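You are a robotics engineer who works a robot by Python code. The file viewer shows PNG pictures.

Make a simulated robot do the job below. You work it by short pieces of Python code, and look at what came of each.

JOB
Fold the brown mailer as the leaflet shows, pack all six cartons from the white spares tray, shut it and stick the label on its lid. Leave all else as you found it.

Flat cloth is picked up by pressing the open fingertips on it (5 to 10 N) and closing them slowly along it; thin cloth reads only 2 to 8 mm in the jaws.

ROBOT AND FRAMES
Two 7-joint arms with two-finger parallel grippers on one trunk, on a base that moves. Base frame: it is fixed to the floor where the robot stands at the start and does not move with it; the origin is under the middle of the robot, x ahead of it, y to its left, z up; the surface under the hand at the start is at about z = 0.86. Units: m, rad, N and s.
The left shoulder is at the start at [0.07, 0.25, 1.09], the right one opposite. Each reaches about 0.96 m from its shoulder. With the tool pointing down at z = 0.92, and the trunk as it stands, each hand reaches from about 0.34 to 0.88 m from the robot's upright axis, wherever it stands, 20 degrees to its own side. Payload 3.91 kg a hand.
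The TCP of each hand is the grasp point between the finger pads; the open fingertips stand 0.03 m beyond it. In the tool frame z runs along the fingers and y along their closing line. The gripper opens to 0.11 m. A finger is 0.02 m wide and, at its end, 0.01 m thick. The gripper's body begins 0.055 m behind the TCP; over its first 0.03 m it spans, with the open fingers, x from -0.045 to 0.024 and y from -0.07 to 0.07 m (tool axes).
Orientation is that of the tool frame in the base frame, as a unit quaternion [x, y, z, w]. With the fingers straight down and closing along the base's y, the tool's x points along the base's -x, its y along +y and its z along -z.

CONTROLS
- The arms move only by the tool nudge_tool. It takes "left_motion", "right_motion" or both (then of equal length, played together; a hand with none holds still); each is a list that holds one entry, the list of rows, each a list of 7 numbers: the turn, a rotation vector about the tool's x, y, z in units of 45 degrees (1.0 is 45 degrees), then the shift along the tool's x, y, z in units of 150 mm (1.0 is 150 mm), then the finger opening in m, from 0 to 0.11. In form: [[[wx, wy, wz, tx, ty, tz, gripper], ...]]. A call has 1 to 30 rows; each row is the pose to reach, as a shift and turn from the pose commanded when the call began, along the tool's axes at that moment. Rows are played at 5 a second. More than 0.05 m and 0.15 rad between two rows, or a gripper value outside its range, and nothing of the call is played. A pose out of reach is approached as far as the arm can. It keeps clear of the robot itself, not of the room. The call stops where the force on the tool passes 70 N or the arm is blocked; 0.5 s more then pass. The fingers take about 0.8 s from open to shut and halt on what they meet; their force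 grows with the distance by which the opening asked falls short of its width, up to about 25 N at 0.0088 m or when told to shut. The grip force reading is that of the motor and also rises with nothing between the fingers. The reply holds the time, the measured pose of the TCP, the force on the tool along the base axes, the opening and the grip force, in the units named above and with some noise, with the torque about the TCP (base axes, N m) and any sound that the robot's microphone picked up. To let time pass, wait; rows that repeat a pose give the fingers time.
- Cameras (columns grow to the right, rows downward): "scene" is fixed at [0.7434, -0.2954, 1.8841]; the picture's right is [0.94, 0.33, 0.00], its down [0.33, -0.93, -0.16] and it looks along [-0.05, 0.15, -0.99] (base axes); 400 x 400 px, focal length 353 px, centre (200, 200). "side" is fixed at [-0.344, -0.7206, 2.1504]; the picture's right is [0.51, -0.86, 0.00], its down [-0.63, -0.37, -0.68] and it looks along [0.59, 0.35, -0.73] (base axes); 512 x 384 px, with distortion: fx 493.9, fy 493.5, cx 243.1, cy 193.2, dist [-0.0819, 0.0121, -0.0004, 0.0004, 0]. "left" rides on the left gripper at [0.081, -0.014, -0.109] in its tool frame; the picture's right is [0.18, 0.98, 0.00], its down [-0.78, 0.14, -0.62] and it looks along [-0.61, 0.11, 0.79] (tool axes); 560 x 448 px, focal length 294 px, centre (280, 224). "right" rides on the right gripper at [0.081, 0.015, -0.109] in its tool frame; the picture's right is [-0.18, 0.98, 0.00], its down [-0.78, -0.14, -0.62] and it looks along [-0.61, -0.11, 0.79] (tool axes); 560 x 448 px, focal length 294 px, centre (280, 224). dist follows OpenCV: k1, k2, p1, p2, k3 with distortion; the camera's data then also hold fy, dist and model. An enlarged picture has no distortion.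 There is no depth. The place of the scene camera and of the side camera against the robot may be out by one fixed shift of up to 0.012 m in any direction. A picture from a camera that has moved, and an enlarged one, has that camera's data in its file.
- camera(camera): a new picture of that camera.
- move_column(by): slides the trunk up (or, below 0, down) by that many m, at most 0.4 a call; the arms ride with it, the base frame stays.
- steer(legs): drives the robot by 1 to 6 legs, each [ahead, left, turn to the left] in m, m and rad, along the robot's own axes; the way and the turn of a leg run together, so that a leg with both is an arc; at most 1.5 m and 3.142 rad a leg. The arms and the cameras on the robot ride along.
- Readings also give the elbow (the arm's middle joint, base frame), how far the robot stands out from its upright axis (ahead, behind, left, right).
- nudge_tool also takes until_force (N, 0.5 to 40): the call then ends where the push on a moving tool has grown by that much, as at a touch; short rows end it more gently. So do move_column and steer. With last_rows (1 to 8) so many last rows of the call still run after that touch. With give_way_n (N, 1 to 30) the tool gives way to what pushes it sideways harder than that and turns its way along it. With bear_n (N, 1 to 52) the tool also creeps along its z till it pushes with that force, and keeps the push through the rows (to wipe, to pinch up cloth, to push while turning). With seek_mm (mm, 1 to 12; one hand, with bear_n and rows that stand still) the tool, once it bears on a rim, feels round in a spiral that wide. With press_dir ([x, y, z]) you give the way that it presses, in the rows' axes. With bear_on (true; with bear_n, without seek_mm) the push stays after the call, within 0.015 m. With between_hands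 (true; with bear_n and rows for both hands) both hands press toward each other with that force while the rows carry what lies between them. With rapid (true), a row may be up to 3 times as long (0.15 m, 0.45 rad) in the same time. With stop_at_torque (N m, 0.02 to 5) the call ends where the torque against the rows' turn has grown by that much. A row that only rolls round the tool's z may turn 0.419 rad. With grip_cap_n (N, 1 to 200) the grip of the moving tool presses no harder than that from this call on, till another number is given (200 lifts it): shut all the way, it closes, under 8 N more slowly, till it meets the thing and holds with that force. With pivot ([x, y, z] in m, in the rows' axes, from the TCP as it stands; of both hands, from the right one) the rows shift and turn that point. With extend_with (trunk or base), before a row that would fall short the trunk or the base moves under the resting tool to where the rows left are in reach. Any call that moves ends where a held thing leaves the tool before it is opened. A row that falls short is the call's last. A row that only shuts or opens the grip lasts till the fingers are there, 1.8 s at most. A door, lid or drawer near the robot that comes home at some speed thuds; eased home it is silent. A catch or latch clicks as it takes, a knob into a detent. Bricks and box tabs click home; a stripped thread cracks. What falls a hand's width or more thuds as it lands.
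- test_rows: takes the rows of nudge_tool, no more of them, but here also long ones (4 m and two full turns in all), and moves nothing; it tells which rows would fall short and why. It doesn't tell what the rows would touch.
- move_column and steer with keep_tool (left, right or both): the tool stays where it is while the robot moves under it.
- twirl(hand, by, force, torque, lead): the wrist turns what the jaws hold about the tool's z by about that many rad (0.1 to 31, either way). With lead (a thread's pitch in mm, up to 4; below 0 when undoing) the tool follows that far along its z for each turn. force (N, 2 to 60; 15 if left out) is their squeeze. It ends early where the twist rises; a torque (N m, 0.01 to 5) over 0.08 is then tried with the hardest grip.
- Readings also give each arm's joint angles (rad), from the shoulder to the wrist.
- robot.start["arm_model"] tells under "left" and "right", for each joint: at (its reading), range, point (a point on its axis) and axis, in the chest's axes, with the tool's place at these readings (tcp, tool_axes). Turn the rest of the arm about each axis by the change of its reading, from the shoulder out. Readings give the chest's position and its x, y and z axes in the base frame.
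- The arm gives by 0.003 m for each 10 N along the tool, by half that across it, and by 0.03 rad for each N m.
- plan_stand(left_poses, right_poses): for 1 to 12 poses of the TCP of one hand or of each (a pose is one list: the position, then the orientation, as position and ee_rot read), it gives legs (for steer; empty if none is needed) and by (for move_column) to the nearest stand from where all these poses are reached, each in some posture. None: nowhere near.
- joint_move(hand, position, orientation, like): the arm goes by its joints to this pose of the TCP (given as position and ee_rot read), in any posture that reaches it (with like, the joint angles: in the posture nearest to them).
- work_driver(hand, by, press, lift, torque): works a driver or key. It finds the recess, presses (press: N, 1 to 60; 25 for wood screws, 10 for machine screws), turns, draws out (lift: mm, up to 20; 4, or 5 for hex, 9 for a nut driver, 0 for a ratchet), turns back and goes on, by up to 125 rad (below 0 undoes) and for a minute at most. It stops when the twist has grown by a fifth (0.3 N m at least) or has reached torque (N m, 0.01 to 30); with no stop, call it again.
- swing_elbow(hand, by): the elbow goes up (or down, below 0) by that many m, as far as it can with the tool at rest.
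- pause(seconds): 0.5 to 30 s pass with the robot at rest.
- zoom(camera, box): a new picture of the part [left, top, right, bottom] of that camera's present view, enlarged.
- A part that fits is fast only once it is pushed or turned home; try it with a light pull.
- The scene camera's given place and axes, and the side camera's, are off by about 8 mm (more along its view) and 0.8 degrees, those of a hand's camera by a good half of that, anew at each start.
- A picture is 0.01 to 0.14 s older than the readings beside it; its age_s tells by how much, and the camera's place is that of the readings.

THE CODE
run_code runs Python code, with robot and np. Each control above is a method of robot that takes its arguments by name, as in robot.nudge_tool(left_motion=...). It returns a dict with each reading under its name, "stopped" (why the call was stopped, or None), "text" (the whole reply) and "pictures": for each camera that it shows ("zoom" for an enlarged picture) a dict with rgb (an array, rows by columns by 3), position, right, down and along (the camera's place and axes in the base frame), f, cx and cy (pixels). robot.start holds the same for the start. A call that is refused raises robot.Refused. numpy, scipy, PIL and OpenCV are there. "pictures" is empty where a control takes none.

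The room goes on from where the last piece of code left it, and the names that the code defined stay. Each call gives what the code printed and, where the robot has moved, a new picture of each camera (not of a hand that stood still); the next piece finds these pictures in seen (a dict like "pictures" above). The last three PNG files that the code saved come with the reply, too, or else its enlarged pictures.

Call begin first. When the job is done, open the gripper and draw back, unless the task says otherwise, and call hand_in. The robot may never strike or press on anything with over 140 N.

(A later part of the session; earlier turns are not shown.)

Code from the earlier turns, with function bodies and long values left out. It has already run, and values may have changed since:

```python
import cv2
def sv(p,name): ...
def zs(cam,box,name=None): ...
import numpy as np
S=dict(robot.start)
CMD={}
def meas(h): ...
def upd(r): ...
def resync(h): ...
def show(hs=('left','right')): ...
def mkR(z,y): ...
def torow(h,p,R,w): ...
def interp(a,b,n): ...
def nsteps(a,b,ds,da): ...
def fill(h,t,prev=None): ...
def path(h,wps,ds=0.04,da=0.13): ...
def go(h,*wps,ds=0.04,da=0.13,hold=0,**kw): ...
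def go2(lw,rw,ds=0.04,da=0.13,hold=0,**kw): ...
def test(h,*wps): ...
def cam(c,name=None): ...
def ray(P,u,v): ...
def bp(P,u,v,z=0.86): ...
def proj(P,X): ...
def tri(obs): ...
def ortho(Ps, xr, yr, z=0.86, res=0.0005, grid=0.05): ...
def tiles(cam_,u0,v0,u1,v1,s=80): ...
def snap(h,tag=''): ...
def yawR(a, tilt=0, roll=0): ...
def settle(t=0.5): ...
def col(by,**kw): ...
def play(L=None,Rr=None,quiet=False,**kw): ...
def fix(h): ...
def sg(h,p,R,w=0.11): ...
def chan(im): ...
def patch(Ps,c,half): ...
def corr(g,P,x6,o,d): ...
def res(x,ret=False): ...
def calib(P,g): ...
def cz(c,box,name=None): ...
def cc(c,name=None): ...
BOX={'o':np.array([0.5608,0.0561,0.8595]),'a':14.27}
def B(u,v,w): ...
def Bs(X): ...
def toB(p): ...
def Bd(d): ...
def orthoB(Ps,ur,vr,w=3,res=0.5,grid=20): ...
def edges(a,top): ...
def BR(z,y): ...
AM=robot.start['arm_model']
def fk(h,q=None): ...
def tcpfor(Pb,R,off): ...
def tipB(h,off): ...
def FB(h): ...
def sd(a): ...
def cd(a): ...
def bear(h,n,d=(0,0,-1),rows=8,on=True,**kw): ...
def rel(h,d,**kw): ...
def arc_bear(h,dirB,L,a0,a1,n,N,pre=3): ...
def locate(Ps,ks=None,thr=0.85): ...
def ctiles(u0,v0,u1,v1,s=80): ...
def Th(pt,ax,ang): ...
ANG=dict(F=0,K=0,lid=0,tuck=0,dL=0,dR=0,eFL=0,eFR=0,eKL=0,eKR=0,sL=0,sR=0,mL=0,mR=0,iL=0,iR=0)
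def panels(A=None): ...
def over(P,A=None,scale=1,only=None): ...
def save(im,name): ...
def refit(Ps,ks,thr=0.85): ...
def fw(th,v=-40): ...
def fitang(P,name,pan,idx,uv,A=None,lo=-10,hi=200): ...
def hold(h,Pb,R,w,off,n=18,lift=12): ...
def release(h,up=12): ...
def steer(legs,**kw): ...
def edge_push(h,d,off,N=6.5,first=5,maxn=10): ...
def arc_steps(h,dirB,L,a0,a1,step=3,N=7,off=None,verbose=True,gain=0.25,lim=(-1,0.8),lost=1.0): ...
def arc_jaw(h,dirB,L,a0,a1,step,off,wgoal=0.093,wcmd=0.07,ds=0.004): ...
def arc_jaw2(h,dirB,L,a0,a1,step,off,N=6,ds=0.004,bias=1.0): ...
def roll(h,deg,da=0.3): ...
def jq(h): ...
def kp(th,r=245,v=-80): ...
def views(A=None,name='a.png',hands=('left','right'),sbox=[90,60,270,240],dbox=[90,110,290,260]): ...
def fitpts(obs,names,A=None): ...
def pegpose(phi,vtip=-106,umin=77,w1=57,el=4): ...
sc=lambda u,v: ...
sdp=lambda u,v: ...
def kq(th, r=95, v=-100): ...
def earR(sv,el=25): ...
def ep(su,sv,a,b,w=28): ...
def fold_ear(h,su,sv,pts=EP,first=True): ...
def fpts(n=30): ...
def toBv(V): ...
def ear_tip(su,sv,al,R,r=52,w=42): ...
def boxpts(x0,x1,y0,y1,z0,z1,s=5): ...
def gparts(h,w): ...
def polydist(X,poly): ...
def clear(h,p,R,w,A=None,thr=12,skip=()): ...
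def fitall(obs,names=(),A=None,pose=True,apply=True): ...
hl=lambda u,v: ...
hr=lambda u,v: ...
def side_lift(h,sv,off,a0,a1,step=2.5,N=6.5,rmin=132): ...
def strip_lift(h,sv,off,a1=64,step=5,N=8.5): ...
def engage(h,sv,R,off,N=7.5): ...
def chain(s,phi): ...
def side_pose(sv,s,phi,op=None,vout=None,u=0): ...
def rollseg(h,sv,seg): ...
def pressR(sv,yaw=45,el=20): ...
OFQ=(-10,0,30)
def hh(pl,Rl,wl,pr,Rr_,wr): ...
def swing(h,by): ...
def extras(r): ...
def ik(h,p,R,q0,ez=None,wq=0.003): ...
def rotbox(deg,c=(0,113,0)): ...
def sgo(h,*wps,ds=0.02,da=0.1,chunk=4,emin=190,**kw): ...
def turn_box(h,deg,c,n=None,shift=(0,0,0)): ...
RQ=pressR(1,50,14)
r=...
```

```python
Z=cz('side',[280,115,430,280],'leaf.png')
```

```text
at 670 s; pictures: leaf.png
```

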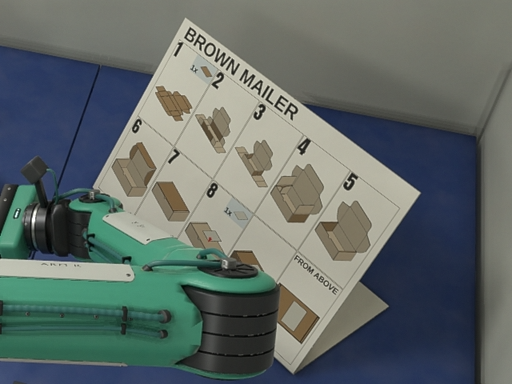

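```python
Pt=cz('scene',[212,0,312,100],'tray.png')
Pl=cz('scene',[150,0,230,80],'disp.png')
P0=cc('scene')
for n,(u,v,z) in dict(tray_nl=(220,67,0.875),tray_nr=(301,72,0.875),tray_fl=(223,10,0.875),tray_fr=(304,15,0.875),disp1=(179,40,0.86),disp2=(214,38,0.86),disp3=(214,23,0.95),lab1=(165,18,0.96),lab2=(205,15,0.96),edge1=(110,130,0.86),edge2=(104,190,0.86),back1=(318,100,0.86),back2=(311,235,0.86)).items():
    print(n,bp(P0,u,v,z).round(3))
print(S['robot x, y, heading'],S['stands out'],S['chest position'],[ (k,S[k]) for k in S if 'trunk' in k])
print(fk('left')[0].round(3)); print(fk('right')[0].round(3)); print(AM['left']['range'],AM['right']['range'])
```

```text
tray_nl [0.612 0.28  0.875]
tray_nr [0.851 0.348 0.875]
tray_fl [0.558 0.467 0.875]
tray_fr [0.804 0.536 0.875]
disp1 [0.459 0.332 0.86 ]
disp2 [0.561 0.376 0.86 ]
disp3 [0.561 0.362 0.95 ]
lab1 [0.426 0.323 0.96 ]
lab2 [0.531 0.371 0.96 ]
edge1 [ 0.365 -0.015  0.86 ]
edge2 [ 0.417 -0.192  0.86 ]
back1 [0.928 0.286 0.86 ]
back2 [ 1.026 -0.116  0.86 ]
[0.0021, 0.0014, 0.269] [0.528, 0.29, 0.323, 0.717] [0.0045, -0.0014, 1.2759] [('trunk travel left (down, up)', [-0.712, 0.228])]
[[0.022 0.183 1.277]
 [0.002 0.256 1.277]
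 [0.106 0.297 1.233]
 [0.356 0.374 1.13 ]
 [0.406 0.265 1.12 ]
 [0.474 0.023 1.115]
 [0.474 0.024 1.06 ]
 [0.474 0.024 0.925]]
[[ 0.114 -0.153  1.276]
 [ 0.134 -0.226  1.276]
 [ 0.187 -0.334  1.274]
 [ 0.325 -0.578  1.258]
 [ 0.401 -0.515  1.19 ]
 [ 0.534 -0.352  1.052]
 [ 0.521 -0.3    1.038]
 [ 0.488 -0.174  1.003]]
[[-1.15192, 2.96706], [-0.40143, 2.56563], [-2.56563, 2.56563], [0.03491, 2.51327], [-2.86234, 2.86234], [-2.00713, 2.00713], [-3.00197, 3.00197]] [[-1.15192, 2.96706], [-0.40143, 2.56563], [-2.56563, 2.56563], [0.03491, 2.51327], [-2.86234, 2.86234], [-2.00713, 2.00713], [-3.00197, 3.00197]]
at 670 s; pictures: tray.png, disp.png
```

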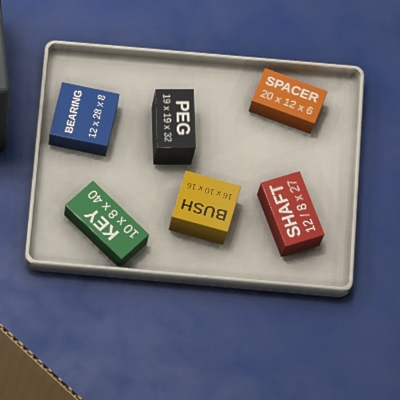

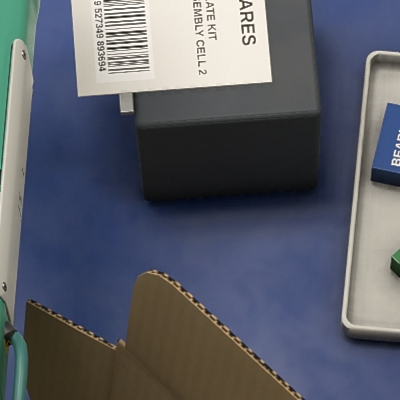

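```python
TA=15.0
def T(a,l,z): return np.array([a*cd(TA)-l*sd(TA),a*sd(TA)+l*cd(TA),0.8595+z])
def toT(p):
    p=np.array(p); return np.stack([p[...,0]*cd(TA)+p[...,1]*sd(TA),-p[...,0]*sd(TA)+p[...,1]*cd(TA),p[...,2]-0.8595],-1)
def Td(d): return T(*d)-T(0,0,0)
def TR(z,y): return mkR(Td(z),Td(y))
print(toT(meas('right')[0]))
Rp=TR((0.2,0.6,-0.8),(1,-0.2,0))
ok=sgo('right',(T(0.46,-0.33,0.22),Rp,0.0))
print(ok); jq('right')
go('left',(None,None,0.004),hold=5)
show()
```

```text
[ 0.4306 -0.2941  0.1418]
True
right q [1.89, 1.501, -2.042, 2.168, -1.218, 0.909, -0.846] elbow,wrist [[-644.0, 18.0, 421.0], [-288.0, -70.0, 369.0]]
  >> stops so far: 1
left p [0.4774 0.0254 0.9219] z [-0.003  0.001 -1.   ] y [-0.902  0.432  0.003] F [-0.1, 0.8, -1.2] w 0.0089 g 17.0 err [ 0.3  1.3 -2.2] aerr 0.3
right p [ 0.5295 -0.1994  1.0767] z [ 0.041  0.603 -0.797] y [0.998 0.017 0.064] F [0.7, -0.2, 0.3] w 0.0 g 18.3 err [-0.2  0.3 -2.8] aerr 1.2
at 674 s; pictures: scene, right, left, side
```

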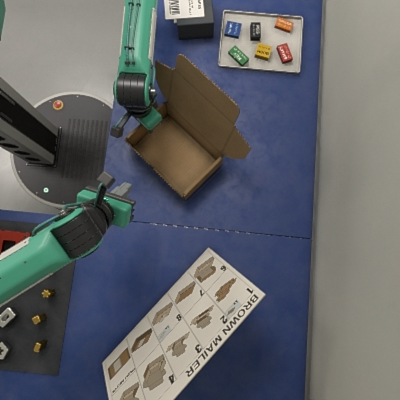

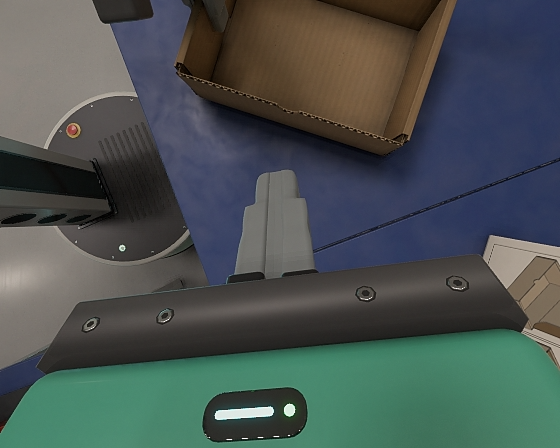

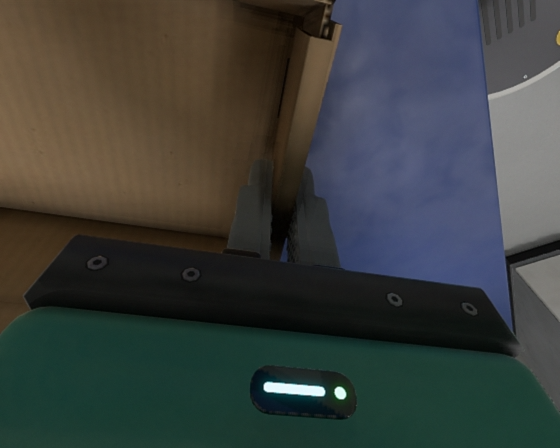

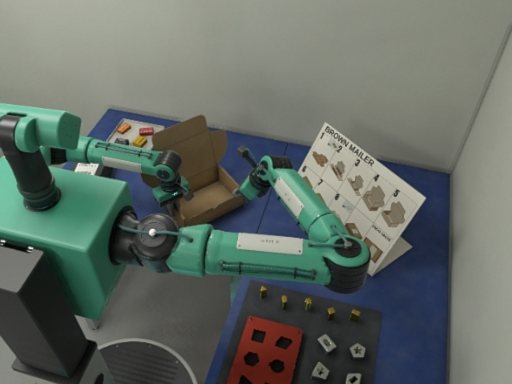

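```python
deg=TA-BOX['a']
nb=rotbox(deg,(0,113,0)); tgt=T(0.55,-0.08,0)
sh=tgt-nb['o']; shB=toB(BOX['o']+sh)
print(deg,sh,shB)
turn_box('left',deg,(0,113,0),n=20,shift=(shB[0],shB[1],0))
print(BOX); jq('left')
go('left',(None,None,0.035),hold=3)
resync('left')
sgo('left',(CMD['left'][0]+Bd((-10,0,75))/1000,),(T(0.50,0.10,0.24),))
V=views(ANG,'a.png',sbox=[110,20,290,200],dbox=[80,100,280,250])
jq('left')
```

```text
-49.43985108464412 [0.0462 0.1495 0.    ] [154.8235  22.8625   0.    ]
  >> stops so far: 1
[-0.7279 -0.012   0.1   ] 0.0089
{'o': array([0.552 , 0.0651, 0.8595]), 'a': np.float64(15.0)}
left q [1.299, 0.38, -1.641, 1.658, 1.302, -1.421, 1.304] elbow,wrist [[-118.0, 460.0, 316.0], [-2.0, 114.0, 256.0]]
  >> stops so far: 1
left q [1.525, 0.597, -1.477, 1.998, 1.564, -1.644, 1.4] elbow,wrist [[-141.0, 539.0, 405.0], [-56.0, 179.0, 433.0]]
at 683 s; pictures: scene, left, side, a.png, ha.png
```

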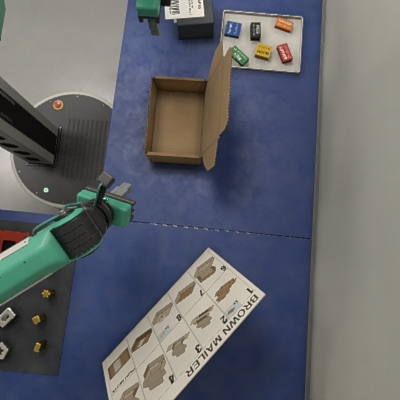

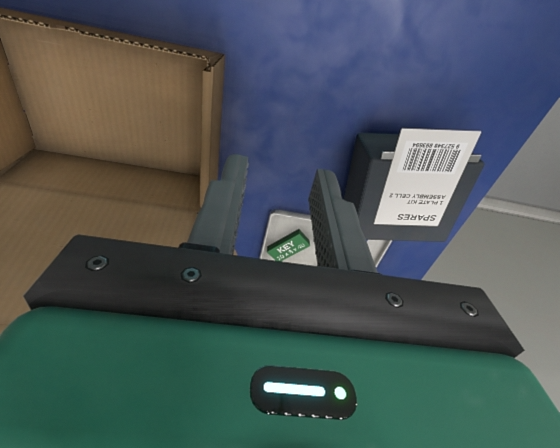

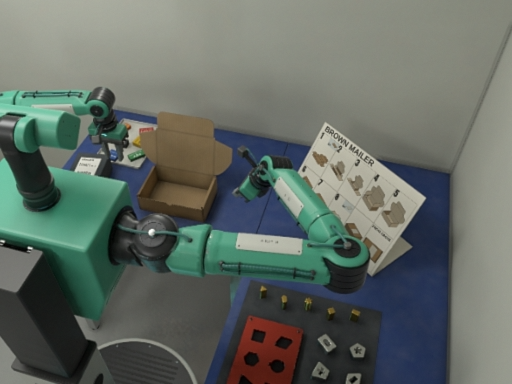

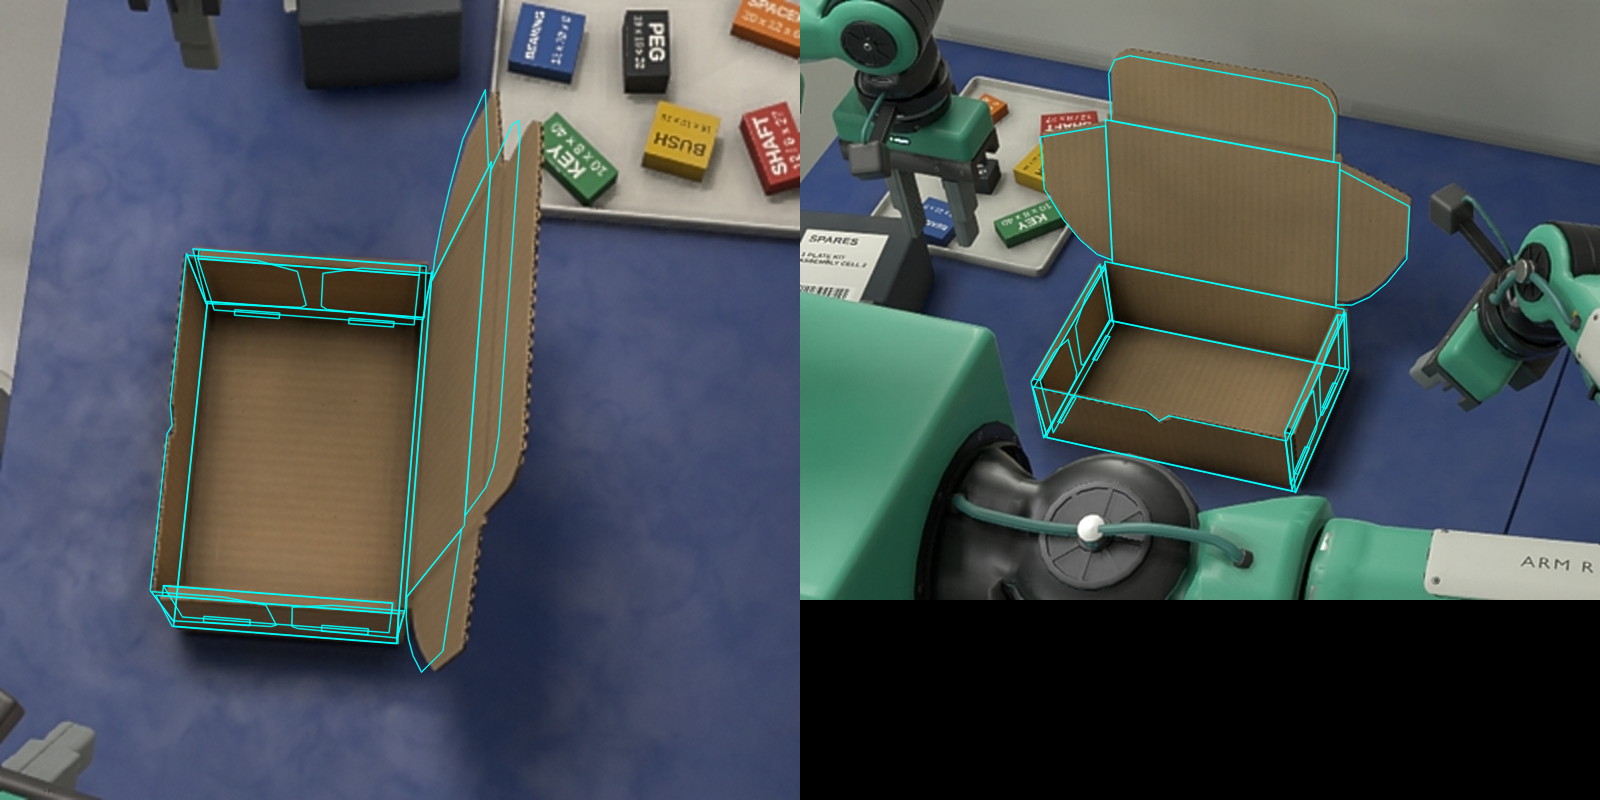

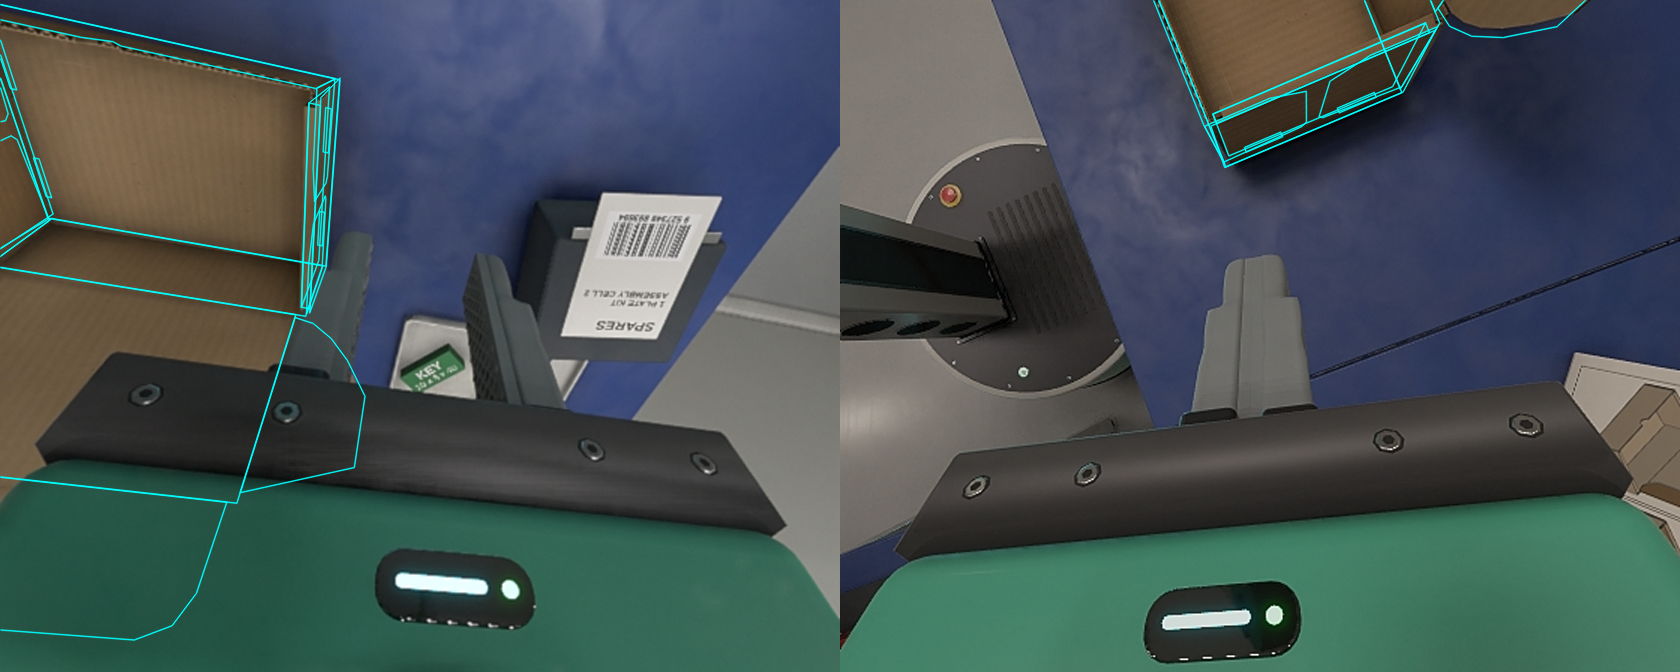

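```python
ANG['lid']=-12
RD=TR((0,0,-1),(0,1,0))
ok=sgo('left',(T(0.55,0.22,0.25),RD,0.11),(T(0.73,0.22,0.19),RD,0.11),ds=0.035)
go('left',(None,None,None),hold=2)
jq('left'); show(['left'])
H1=cz('left',[100,0,460,288],'h1.png')
S1=cz('side',[95,110,175,170],'s1.png')
```

```text
>> stops so far: 1
left q [1.47, 0.527, -1.482, 1.213, 1.473, -1.571, 0.677] elbow,wrist [[-128.0, 515.0, 386.0], [173.0, 299.0, 386.0]]
left p [0.645  0.3993 1.0518] z [ 0.  0. -1.] y [-0.262  0.965  0.   ] F [0.6, -0.3, 0.5] w 0.1101 g 0.1 err [-3.2 -2.1  2.3] aerr 0.2
at 687 s; pictures: scene, left, side, h1.png, s1.png
```

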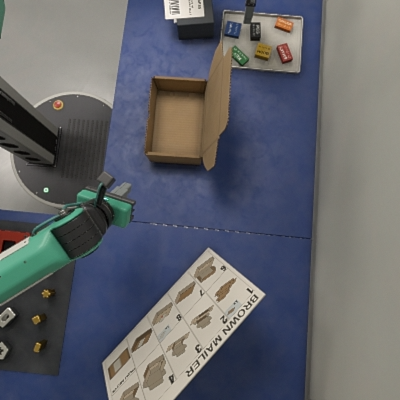

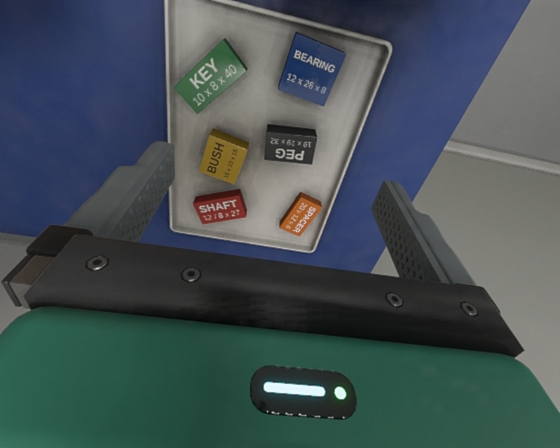

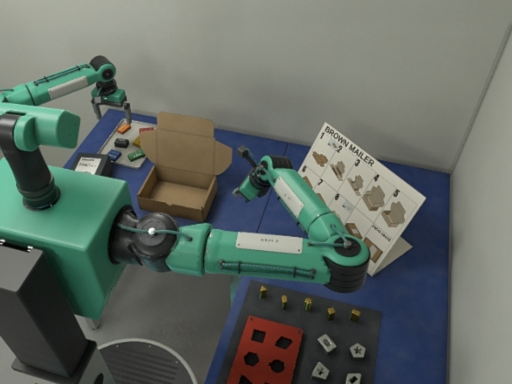

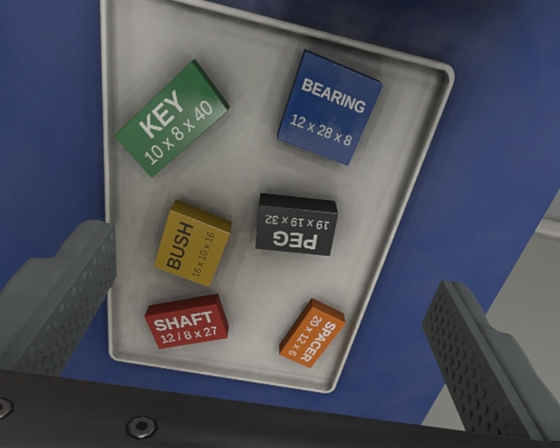

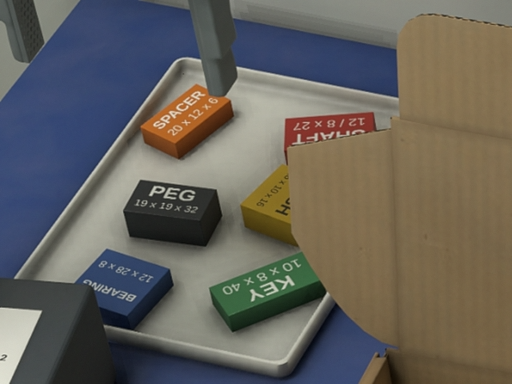

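```python
CO={'BEARING':([(49,137),(62,83),(119,93),(107,146)],[(305,51),(382,83),(349,165),(276,138)]),
'PEG':([(154,145),(153,88),(194,89),(196,145)],[(259,205),(336,212),(331,255),(256,249)]),
'SPACER':([(251,97),(264,68),(327,91),(314,122)],[(310,305),(344,322),(311,368),(279,352)]),
'BUSH':([(171,217),(186,170),(241,185),(228,232)],[(172,209),(231,233),(209,287),(154,266)]),
'SHAFT':([(281,247),(258,181),(302,170),(325,235)],[(145,316),(217,304),(228,336),(157,348)]),
'KEY':([(122,260),(64,208),(90,181),(149,232)],[(114,135),(192,62),(228,108),(151,177)])}
CT={}
for n,(a,b) in CO.items():
    X=np.array([toT(tri([(Pt,*p),(H1,*q)])) for p,q in zip(a,b)])*1000
    h=X[:,2].mean()
    X2=np.array([toT(bp(H1,*q,0.8595+h/1000)) for q in b])*1000
    X3=np.array([toT(bp(Pt,*q,0.8595+h/1000)) for q in a])*1000
    Xm=(X2+X3)/2
    e1=(Xm[1]-Xm[0]+Xm[2]-Xm[3])/2; e2=(Xm[3]-Xm[0]+Xm[2]-Xm[1])/2
    a1=np.degrees(np.arctan2(e1[1],e1[0])); a2=np.degrees(np.arctan2(e2[1],e2[0]))
    CT[n]=dict(c=Xm.mean(0),h=h,d1=np.linalg.norm(e1),d2=np.linalg.norm(e2),a1=(a1+a2+90)/2,X=Xm)
    print(n,Xm.mean(0).round(1),'z',X[:,2].round(1),'dims',round(np.linalg.norm(e1),1),round(np.linalg.norm(e2),1),'ang',round(a1,1),round(a2,1),'diff',(X2-X3).mean(0).round(1))
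# tray rim
for p,q in [((49,42),(452,68)),((364,66),(331,392)),((352,296),(110,358))]:
    print(toT(tri([(Pt,*p),(H1,*q)])).round(4))
for p in [(25,265),(190,283),(352,296),(36,150)]: print(toT(bp(Pt,*p,0.875)).round(4))
```

```text
BEARING [695.5 240.7  20.7] z [17.4 21.5 22.  21.8] dims 46.1 45.2 ang 81.7 -6.9 diff [-0.3 -0.1 -0. ]
PEG [763.7 236.7  31.5] z [33.4 33.9 27.4 31.2] dims 48.0 30.5 ang 95.1 5.4 diff [-0.6 -0.5 -0. ]
SPACER [851.7 268.2  22.5] z [25.7 23.2 20.8 20.3] dims 29.2 51.3 ang 70.3 -17.3 diff [-2.6 -2.4  0. ]
BUSH [792.7 172.3  25.5] z [24.2 25.8 27.  25. ] dims 40.1 44.1 ang 77.1 -12.6 diff [-0.8 -0.4  0. ]
SHAFT [858.1 172.9  23. ] z [23.  24.5 20.9 23.5] dims 56.6 32.7 ang 111.4 20.3 diff [-1.  -0.8 -0. ]
KEY [718.  153.8  20. ] z [19.4 16.9 20.4 23.2] dims 61.7 29.8 ang 139.0 50.3 diff [-0.  -0.1  0. ]
[0.6633 0.2999 0.022 ]
[0.9107 0.3009 0.0164]
[0.91   0.1109 0.0121]
[0.6586 0.1145 0.0155]
[0.7853 0.1097 0.0155]
[0.9091 0.1089 0.0155]
[0.6605 0.2113 0.0155]
at 687 s; pictures: none, as the robot has not moved
```

```python
PK={ # centre a,l ; closing dir (deg in table frame); width; place u,v
'BEARING':((695.5,240.7),82.4,46,(31,50)),
'KEY':((714.5,156.8),49.6,30,(27,-58)),
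'PEG':((763.7,236.7),5.3,30.5,(-26,64)),
'BUSH':((792.7,172.3),77.3,40,(-27,-56)),
'SHAFT':((858,173),20.8,32.7,(31,-8)),
'SPACER':((851,268),-18.5,51.3,(-26,6))}
def GR(d): return TR((0,0,-1),(cd(d),sd(d),0))
for n,(c,d,w,pl) in PK.items():
    p=T(c[0]/1000,c[1]/1000,0.038); R=GR(d)
    print(n,[clear('left',p+np.array([0,0,dz]),R,(w+14)/1000,ANG,thr=30,skip=('floor',)) for dz in (0.0,0.05,0.1)])
    print('   place',clear('left',B(pl[0],pl[1],38),RD,(w+8)/1000,ANG,thr=10,skip=('floor',)))
    q,e,ea,el=ik('left',p,R,S['left_joint angles']); print('   ',q.round(2),round(e,1),el.round(0))
```

```text
BEARING [['fing-table 8'], [], []]
   place ['fing-table 8', 'body-lid 7']
    [ 1.27  0.56 -1.56  1.21  1.38 -1.34  0.53] 0.0 [-150.  527.  316.]
KEY [['fing-table 8', 'body-dL 22'], ['body-dL 16'], ['body-dL 17']]
   place ['fing-table 8']
    [ 1.29  0.38 -1.58  1.09  1.39 -1.35  0.02] 0.0 [-118.  460.  314.]
PEG [['fing-table 8'], [], []]
   place ['fing-table 8', 'fing-mL 10', 'fing-iL 10']
    [ 1.3   0.37 -1.56  0.83  1.45 -1.33 -1.02] 0.0 [-117.  459.  318.]
BUSH [['fing-table 8'], [], []]
   place ['fing-table 8']
    [ 1.3   0.15 -1.53  0.54  1.43 -1.34  0.17] 0.0 [-97. 371. 314.]
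SHAFT [['fing-table 8'], [], []]
   place ['fing-table 8', 'body-lid 7']
    [ 1.31 -0.05 -1.49  0.1   1.44 -1.14 -1.05] 11.0 [-95. 292. 320.]
SPACER [['fing-table 8'], [], []]
   place ['fing-table 8']
    [ 1.32  0.07 -1.55  0.1   1.54 -1.17 -1.86] 8.4 [-94. 338. 320.]
at 687 s; pictures: none, as the robot has not moved
```

```python
steer([[0.05,0,0]])
def cartons_over(P,scale=1.5,extra=()):
    im=cv2.resize(np.ascontiguousarray(P['rgb']),None,fx=scale,fy=scale,interpolation=cv2.INTER_CUBIC)
    for n,c in CT.items():
        X=np.array([T(*(x/1000)) for x in c['X']]); q=(proj(P,X)-0.5/scale)*scale
        if np.abs(q).max()<1e4: cv2.polylines(im,[(q*16).astype(np.int32)],True,(0,255,255),1,cv2.LINE_AA,4)
    return im
def hover(n,z=0.085,op=14):
    c,d,w,pl=PK[n]
    ok=sgo('left',(T(c[0]/1000,c[1]/1000,0.16),GR(d),(w+op)/1000),ds=0.04,da=0.13,chunk=6)
    go('left',(T(c[0]/1000,c[1]/1000,z),),ds=0.025,hold=3,quiet=True)
    P=cc('left'); save(cartons_over(P),'hv.png'); show(['left']); jq('left'); return P
P=hover('BEARING')
```

```text
None [0.0519, 0.0184, 0.269] [0.784, 0.29, 0.509, 0.723]
left p [0.6079 0.4136 0.9439] z [-0.002  0.004 -1.   ] y [-0.128  0.992  0.004] F [-0.3, 0.2, -0.3] w 0.0599 g 0.1 err [-1.6  1.1 -0.6] aerr 0.3
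left q [1.288, 0.695, -1.52, 1.504, 1.358, -1.428, 0.679] elbow,wrist [[-124.0, 573.0, 335.0], [142.0, 321.0, 278.0]]
at 692 s; pictures: scene, right, left, side, hv.png
```

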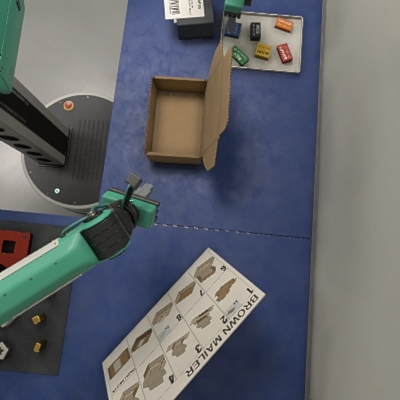

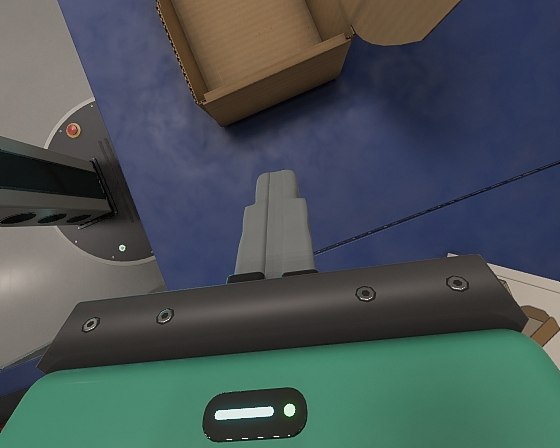

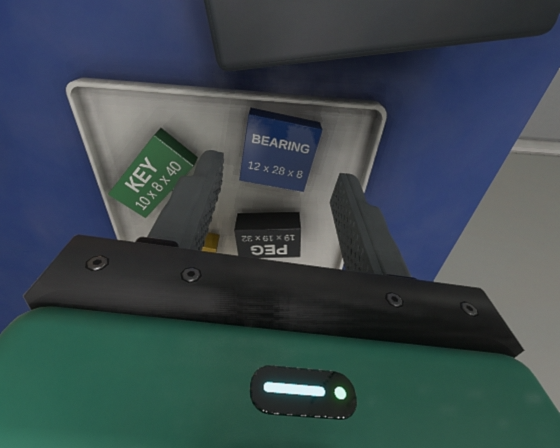

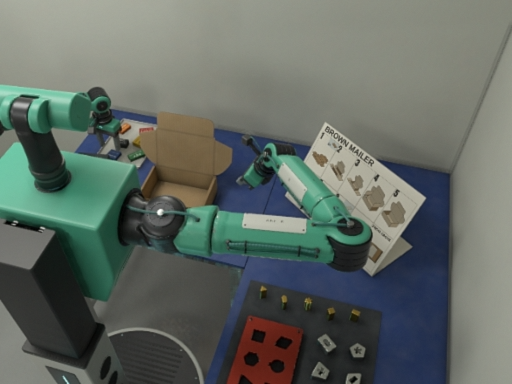

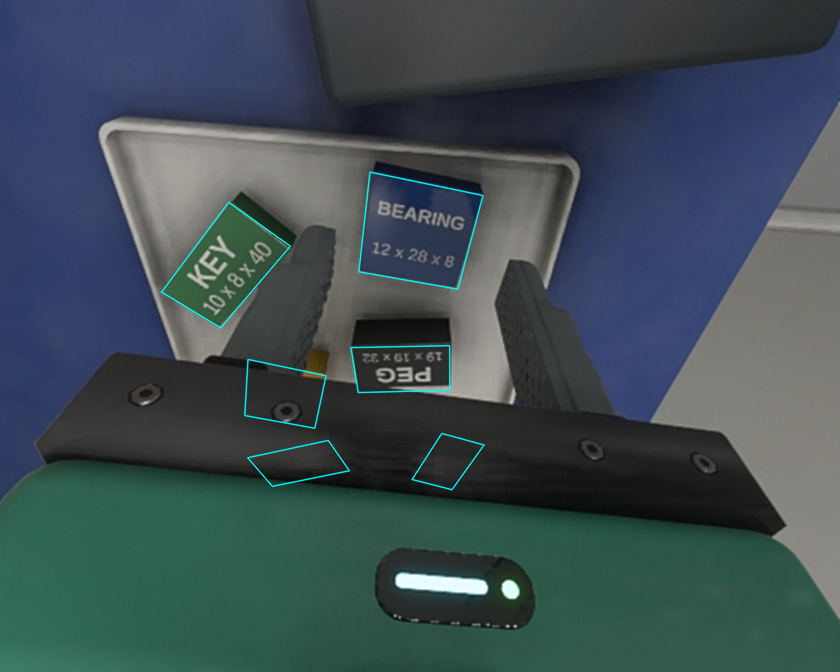

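```python
def pick(n,z=0.038):
    c,d,w,pl=PK[n]
    go('left',(T(c[0]/1000,c[1]/1000,0.066),),ds=0.02,quiet=True)
    r=go('left',(T(c[0]/1000,c[1]/1000,z),),ds=0.005,until_force=4,quiet=True)
    if r['stopped']: print('touch on the way down',toT(meas('left')[0]),S['left_wrist_force']); return False
    go('left',(None,None,0.0),hold=4,grip_cap_n=11,quiet=True)
    print(n,'gripped at',(toT(meas('left')[0])*1000).round(1),'w',S['left_width'],'g',S['left_grasp_force'],'F',S['left_wrist_force'])
    if abs(S['left_width']*1000-w)>5: print('width odd'); return False
    PZ[n]=toT(meas('left')[0])[2]
    r=go('left',(T(c[0]/1000,c[1]/1000,0.06),),ds=0.012,quiet=True)
    r=go('left',(T(c[0]/1000,c[1]/1000,0.17),),ds=0.03,quiet=True)
    print('lifted w',S['left_width'],'F',S['left_wrist_force'],r['stopped'])
    return not r['stopped']
PZ={}
ok=pick('BEARING'); print(ok)
```

```text
BEARING gripped at [694.2 241.6  37.7] w 0.0453 g 8.9 F [1.3, -0.7, 2.3]
lifted w 0.0453 F [-0.2, -0.3, 0.1] None
True
at 698 s; pictures: scene, left, side
```

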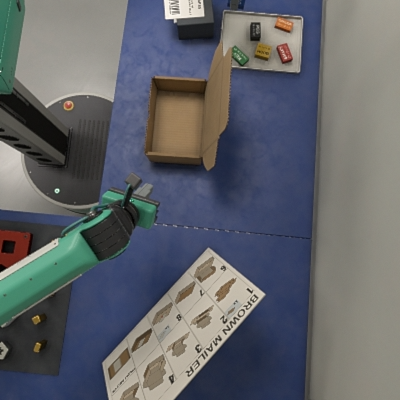

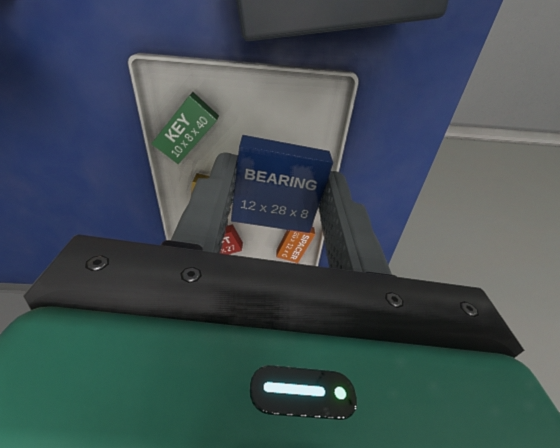

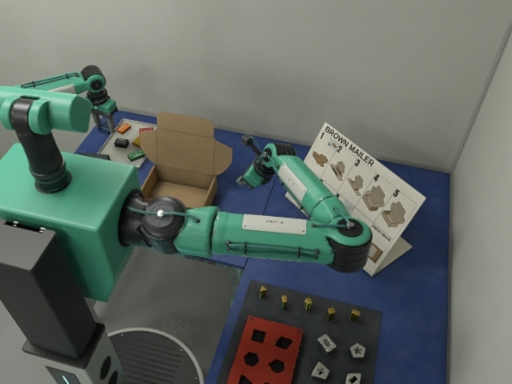

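```python
def place(n):
    c,d,w,(u,v)=PK[n]
    ok=sgo('left',(T(0.64,0.215,0.17),),(T(0.55,0.20,0.17),RD),(B(min(u,0),v,160),RD),(B(u,v,100),RD),ds=0.04,da=0.13,chunk=6)
    if not ok: return False
    go('left',(B(u,v,50),),ds=0.02,hold=1,quiet=True)
    r=go('left',(B(u,v,PZ[n]*1000-5),),ds=0.002,until_force=2.5,quiet=True)
    print(n,'set at',toB(meas('left')[0]).round(1),'F',FB('left').round(1),bool(r['stopped']))
    if toB(meas('left')[0])[2]>PZ[n]*1000+4: print('too high'); return False
    wd=S['left_width']
    go('left',(None,None,wd+0.009),hold=3,quiet=True)
    go('left',(B(u,v,70),),ds=0.012,quiet=True)
    go('left',(B(min(u,0),v,160),),ds=0.04,quiet=True)
    return True
print(place('BEARING')); jq('left')
Z=cz('scene',[135,65,235,175],'bx.png')
```

```text
BEARING set at [33.2 48.8 37.3] F [ 0.8 -0.  -0.2] True
True
left q [1.368, 0.272, -1.524, 1.796, 1.372, -1.606, 1.508] elbow,wrist [[-49.0, 419.0, 343.0], [-6.0, 51.0, 351.0]]
at 710 s; pictures: scene, left, side, bx.png
```

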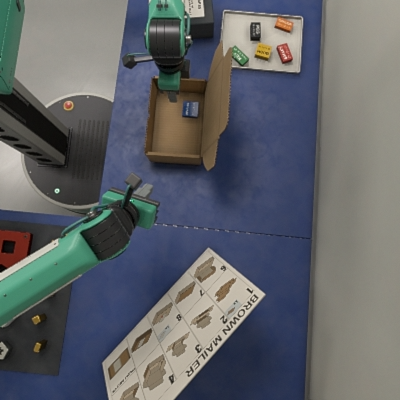

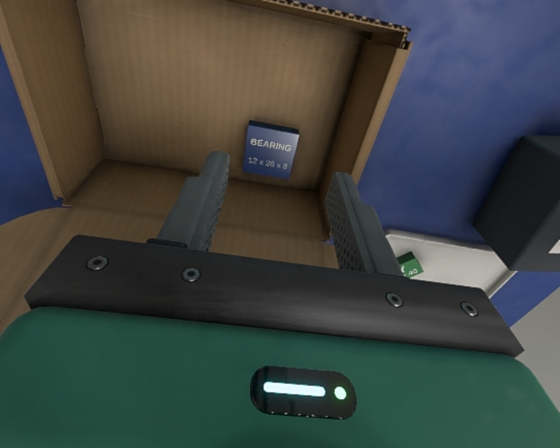

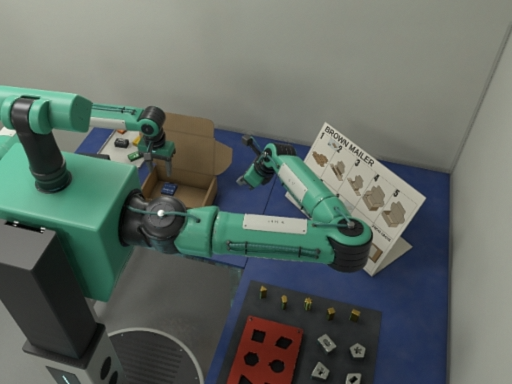

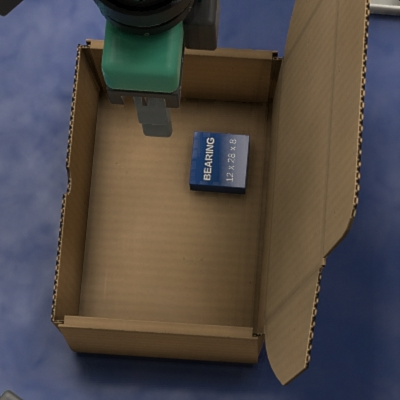

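```python
def back():
    return sgo('left',(T(0.55,0.20,0.17),RD),(T(0.66,0.22,0.17),RD),ds=0.045,chunk=6)
back(); P=hover('PEG')
```

```text
left p [0.6728 0.4257 0.9431] z [ 0.    -0.003 -1.   ] y [ 0.938  0.345 -0.   ] F [-0.1, -0.3, -0.8] w 0.0448 g 0.1 err [-3.6 -0.6 -1.4] aerr 0.2
left q [1.332, 0.559, -1.546, 1.222, 1.412, -1.401, -0.812] elbow,wrist [[-93.0, 527.0, 341.0], [206.0, 318.0, 278.0]]
at 719 s; pictures: scene, left, side, hv.png
```

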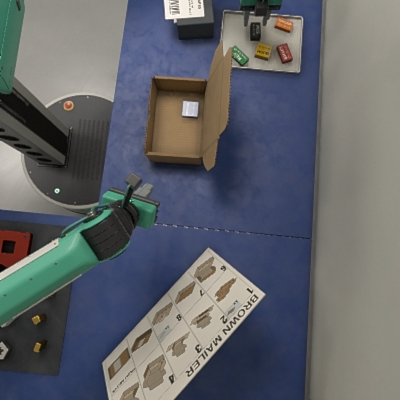

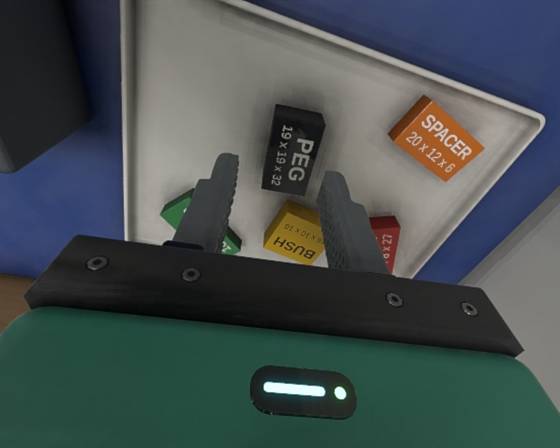

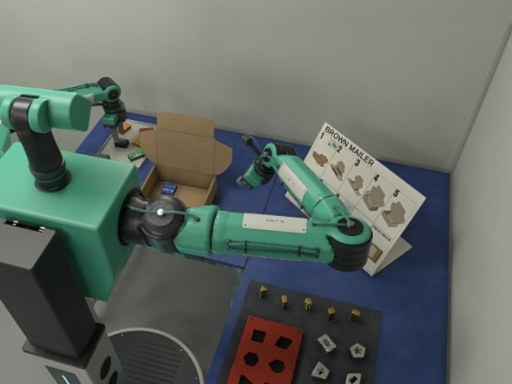

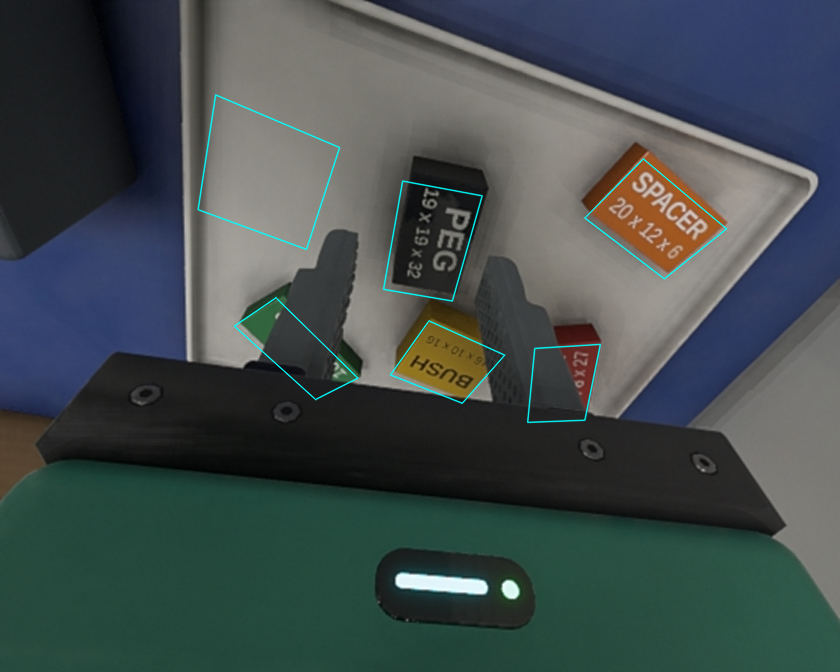

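```python
def pick(n,z=0.038):
    c,d,w,pl=PK[n]
    tg=T(c[0]/1000,c[1]/1000,0.068)
    go('left',(tg,),ds=0.02,hold=2,quiet=True)
    e=tg-meas('left')[0]; e[2]=0; e=np.clip(e,-0.005,0.005)
    go('left',(tg+e,),hold=1,quiet=True)
    r=go('left',(T(c[0]/1000,c[1]/1000,z)+e,),ds=0.005,until_force=4,quiet=True)
    if r['stopped']: print('touch on the way down',toT(meas('left')[0]),S['left_wrist_force']); return False
    go('left',(None,None,0.0),hold=4,grip_cap_n=11,quiet=True)
    print(n,'gripped at',(toT(meas('left')[0])*1000).round(1),'w',S['left_width'],'g',S['left_grasp_force'],'F',S['left_wrist_force'])
    if abs(S['left_width']*1000-w)>5: print('width odd'); return False
    PZ[n]=toT(meas('left')[0])[2]
    r=go('left',(T(c[0]/1000,c[1]/1000,0.06)+e,),ds=0.012,quiet=True)
    r=go('left',(T(c[0]/1000,c[1]/1000,0.17),),ds=0.03,quiet=True)
    print('lifted w',S['left_width'],'F',S['left_wrist_force'],r['stopped'])
    return not r['stopped']
PK['PEG']=((765,237),5.3,30.5,(-25,62))
if pick('PEG'):
    Z=cz('left',[140,80,420,304],'g.png')
    print(place('PEG'))
Z=cz('scene',[135,65,235,175],'bx.png')
```

```text
PEG gripped at [765.1 237.8  36.6] w 0.0293 g 8.5 F [0.9, -0.4, 0.4]
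lifted w 0.0293 F [0.6, -0.5, -1.2] None
PEG set at [-27.5  61.8  35.5] F [-0.5 -0.6  0.5] True
True
at 740 s; pictures: scene, left, side, g.png, bx.png
```

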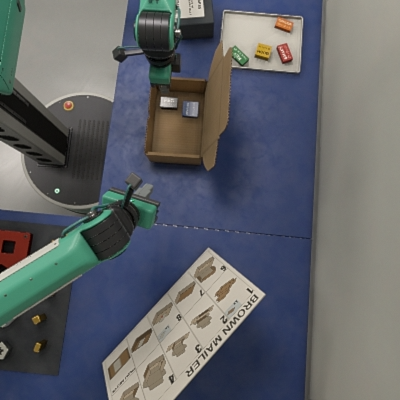

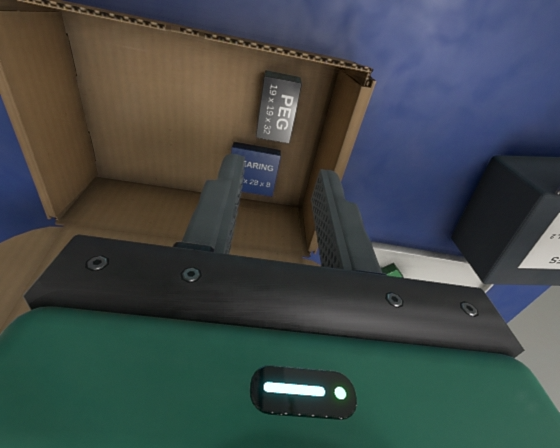

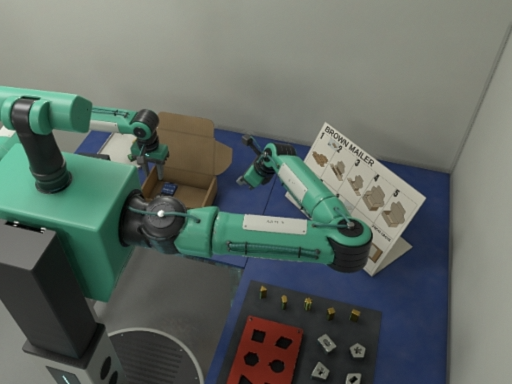

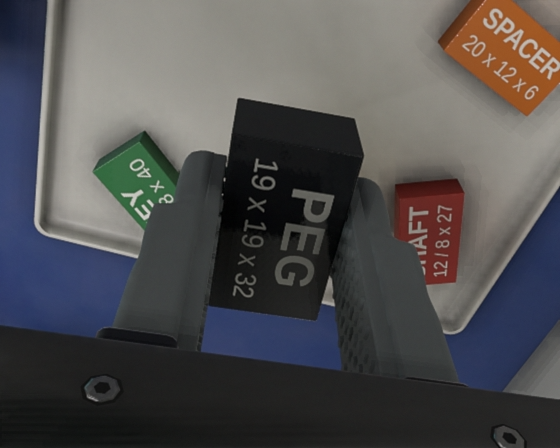

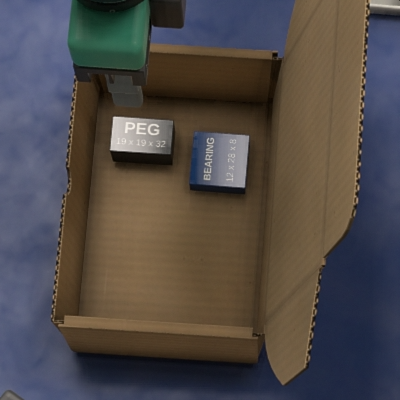

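```python
del CT['BEARING'],CT['PEG']
back(); P=hover('BUSH')
if pick('BUSH'):
    print(place('BUSH'))
Z=cz('scene',[135,65,235,175],'bx.png')
```

```text
left p [0.721  0.3708 0.9442] z [-0.004 -0.002 -1.   ] y [-0.048  0.999 -0.002] F [-0.2, -0.1, 0.0] w 0.0541 g 0.1 err [-0.1 -0.8 -0.3] aerr 0.5
left q [1.344, 0.379, -1.52, 1.04, 1.407, -1.435, 0.443] elbow,wrist [[-63.0, 461.0, 332.0], [239.0, 253.0, 278.0]]
BUSH gripped at [793.6 171.   37.5] w 0.0394 g 9.6 F [-0.3, -0.2, 0.1]
lifted w 0.0394 F [-0.8, 0.3, 0.0] None
BUSH set at [-25.1 -54.5  36.6] F [-0.  -1.2  0.4] True
True
at 766 s; pictures: scene, left, side, hv.png, bx.png
```

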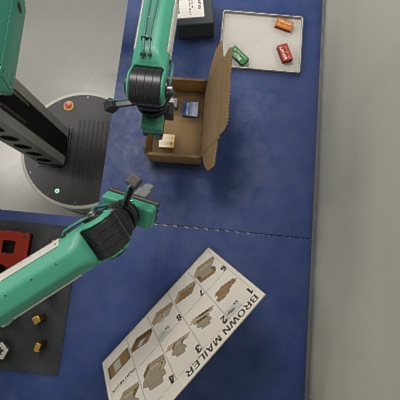

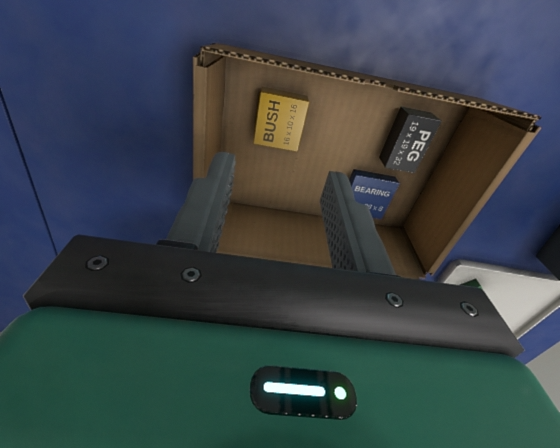

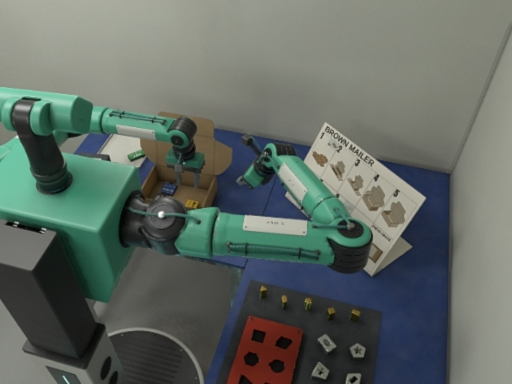

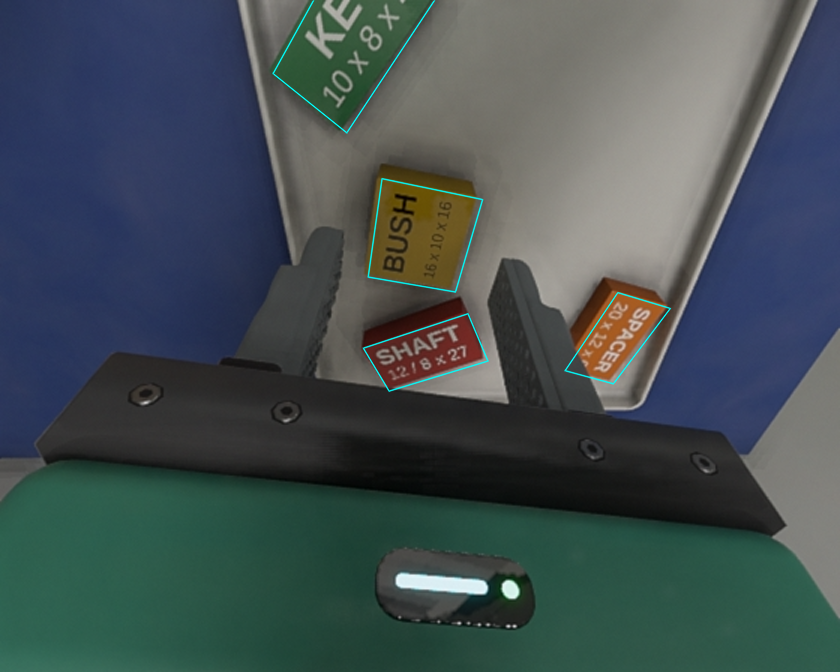

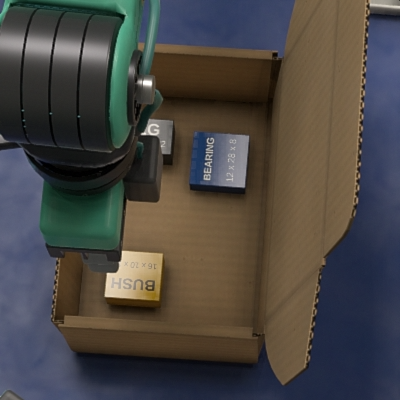

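```python
del CT['BUSH']
back(); sgo('left',(T(0.73,0.19,0.17),GR(49.6),0.044))
P=hover('KEY',op=13)
if pick('KEY'):
    sgo('left',(T(0.71,0.20,0.17),))
    PK['KEY']=(PK['KEY'][0],49.6,30,(27,-58))
    Z=cz('left',[140,60,420,284],'g.png')
```

```text
left p [0.6476 0.3341 0.9405] z [ 0.002 -0.002 -1.   ] y [ 0.424  0.906 -0.002] F [0.3, -0.4, 1.1] w 0.0436 g 0.0 err [-2.  -2.3 -4. ] aerr 0.4
left q [1.306, 0.508, -1.524, 1.405, 1.354, -1.447, 0.195] elbow,wrist [[-86.0, 508.0, 325.0], [159.0, 234.0, 276.0]]
KEY gripped at [713.9 157.3  35.5] w 0.0297 g 9.2 F [-0.1, -0.6, 0.3]
lifted w 0.0297 F [0.3, -0.2, 0.1] None
at 782 s; pictures: scene, left, side, hv.png, g.png
```

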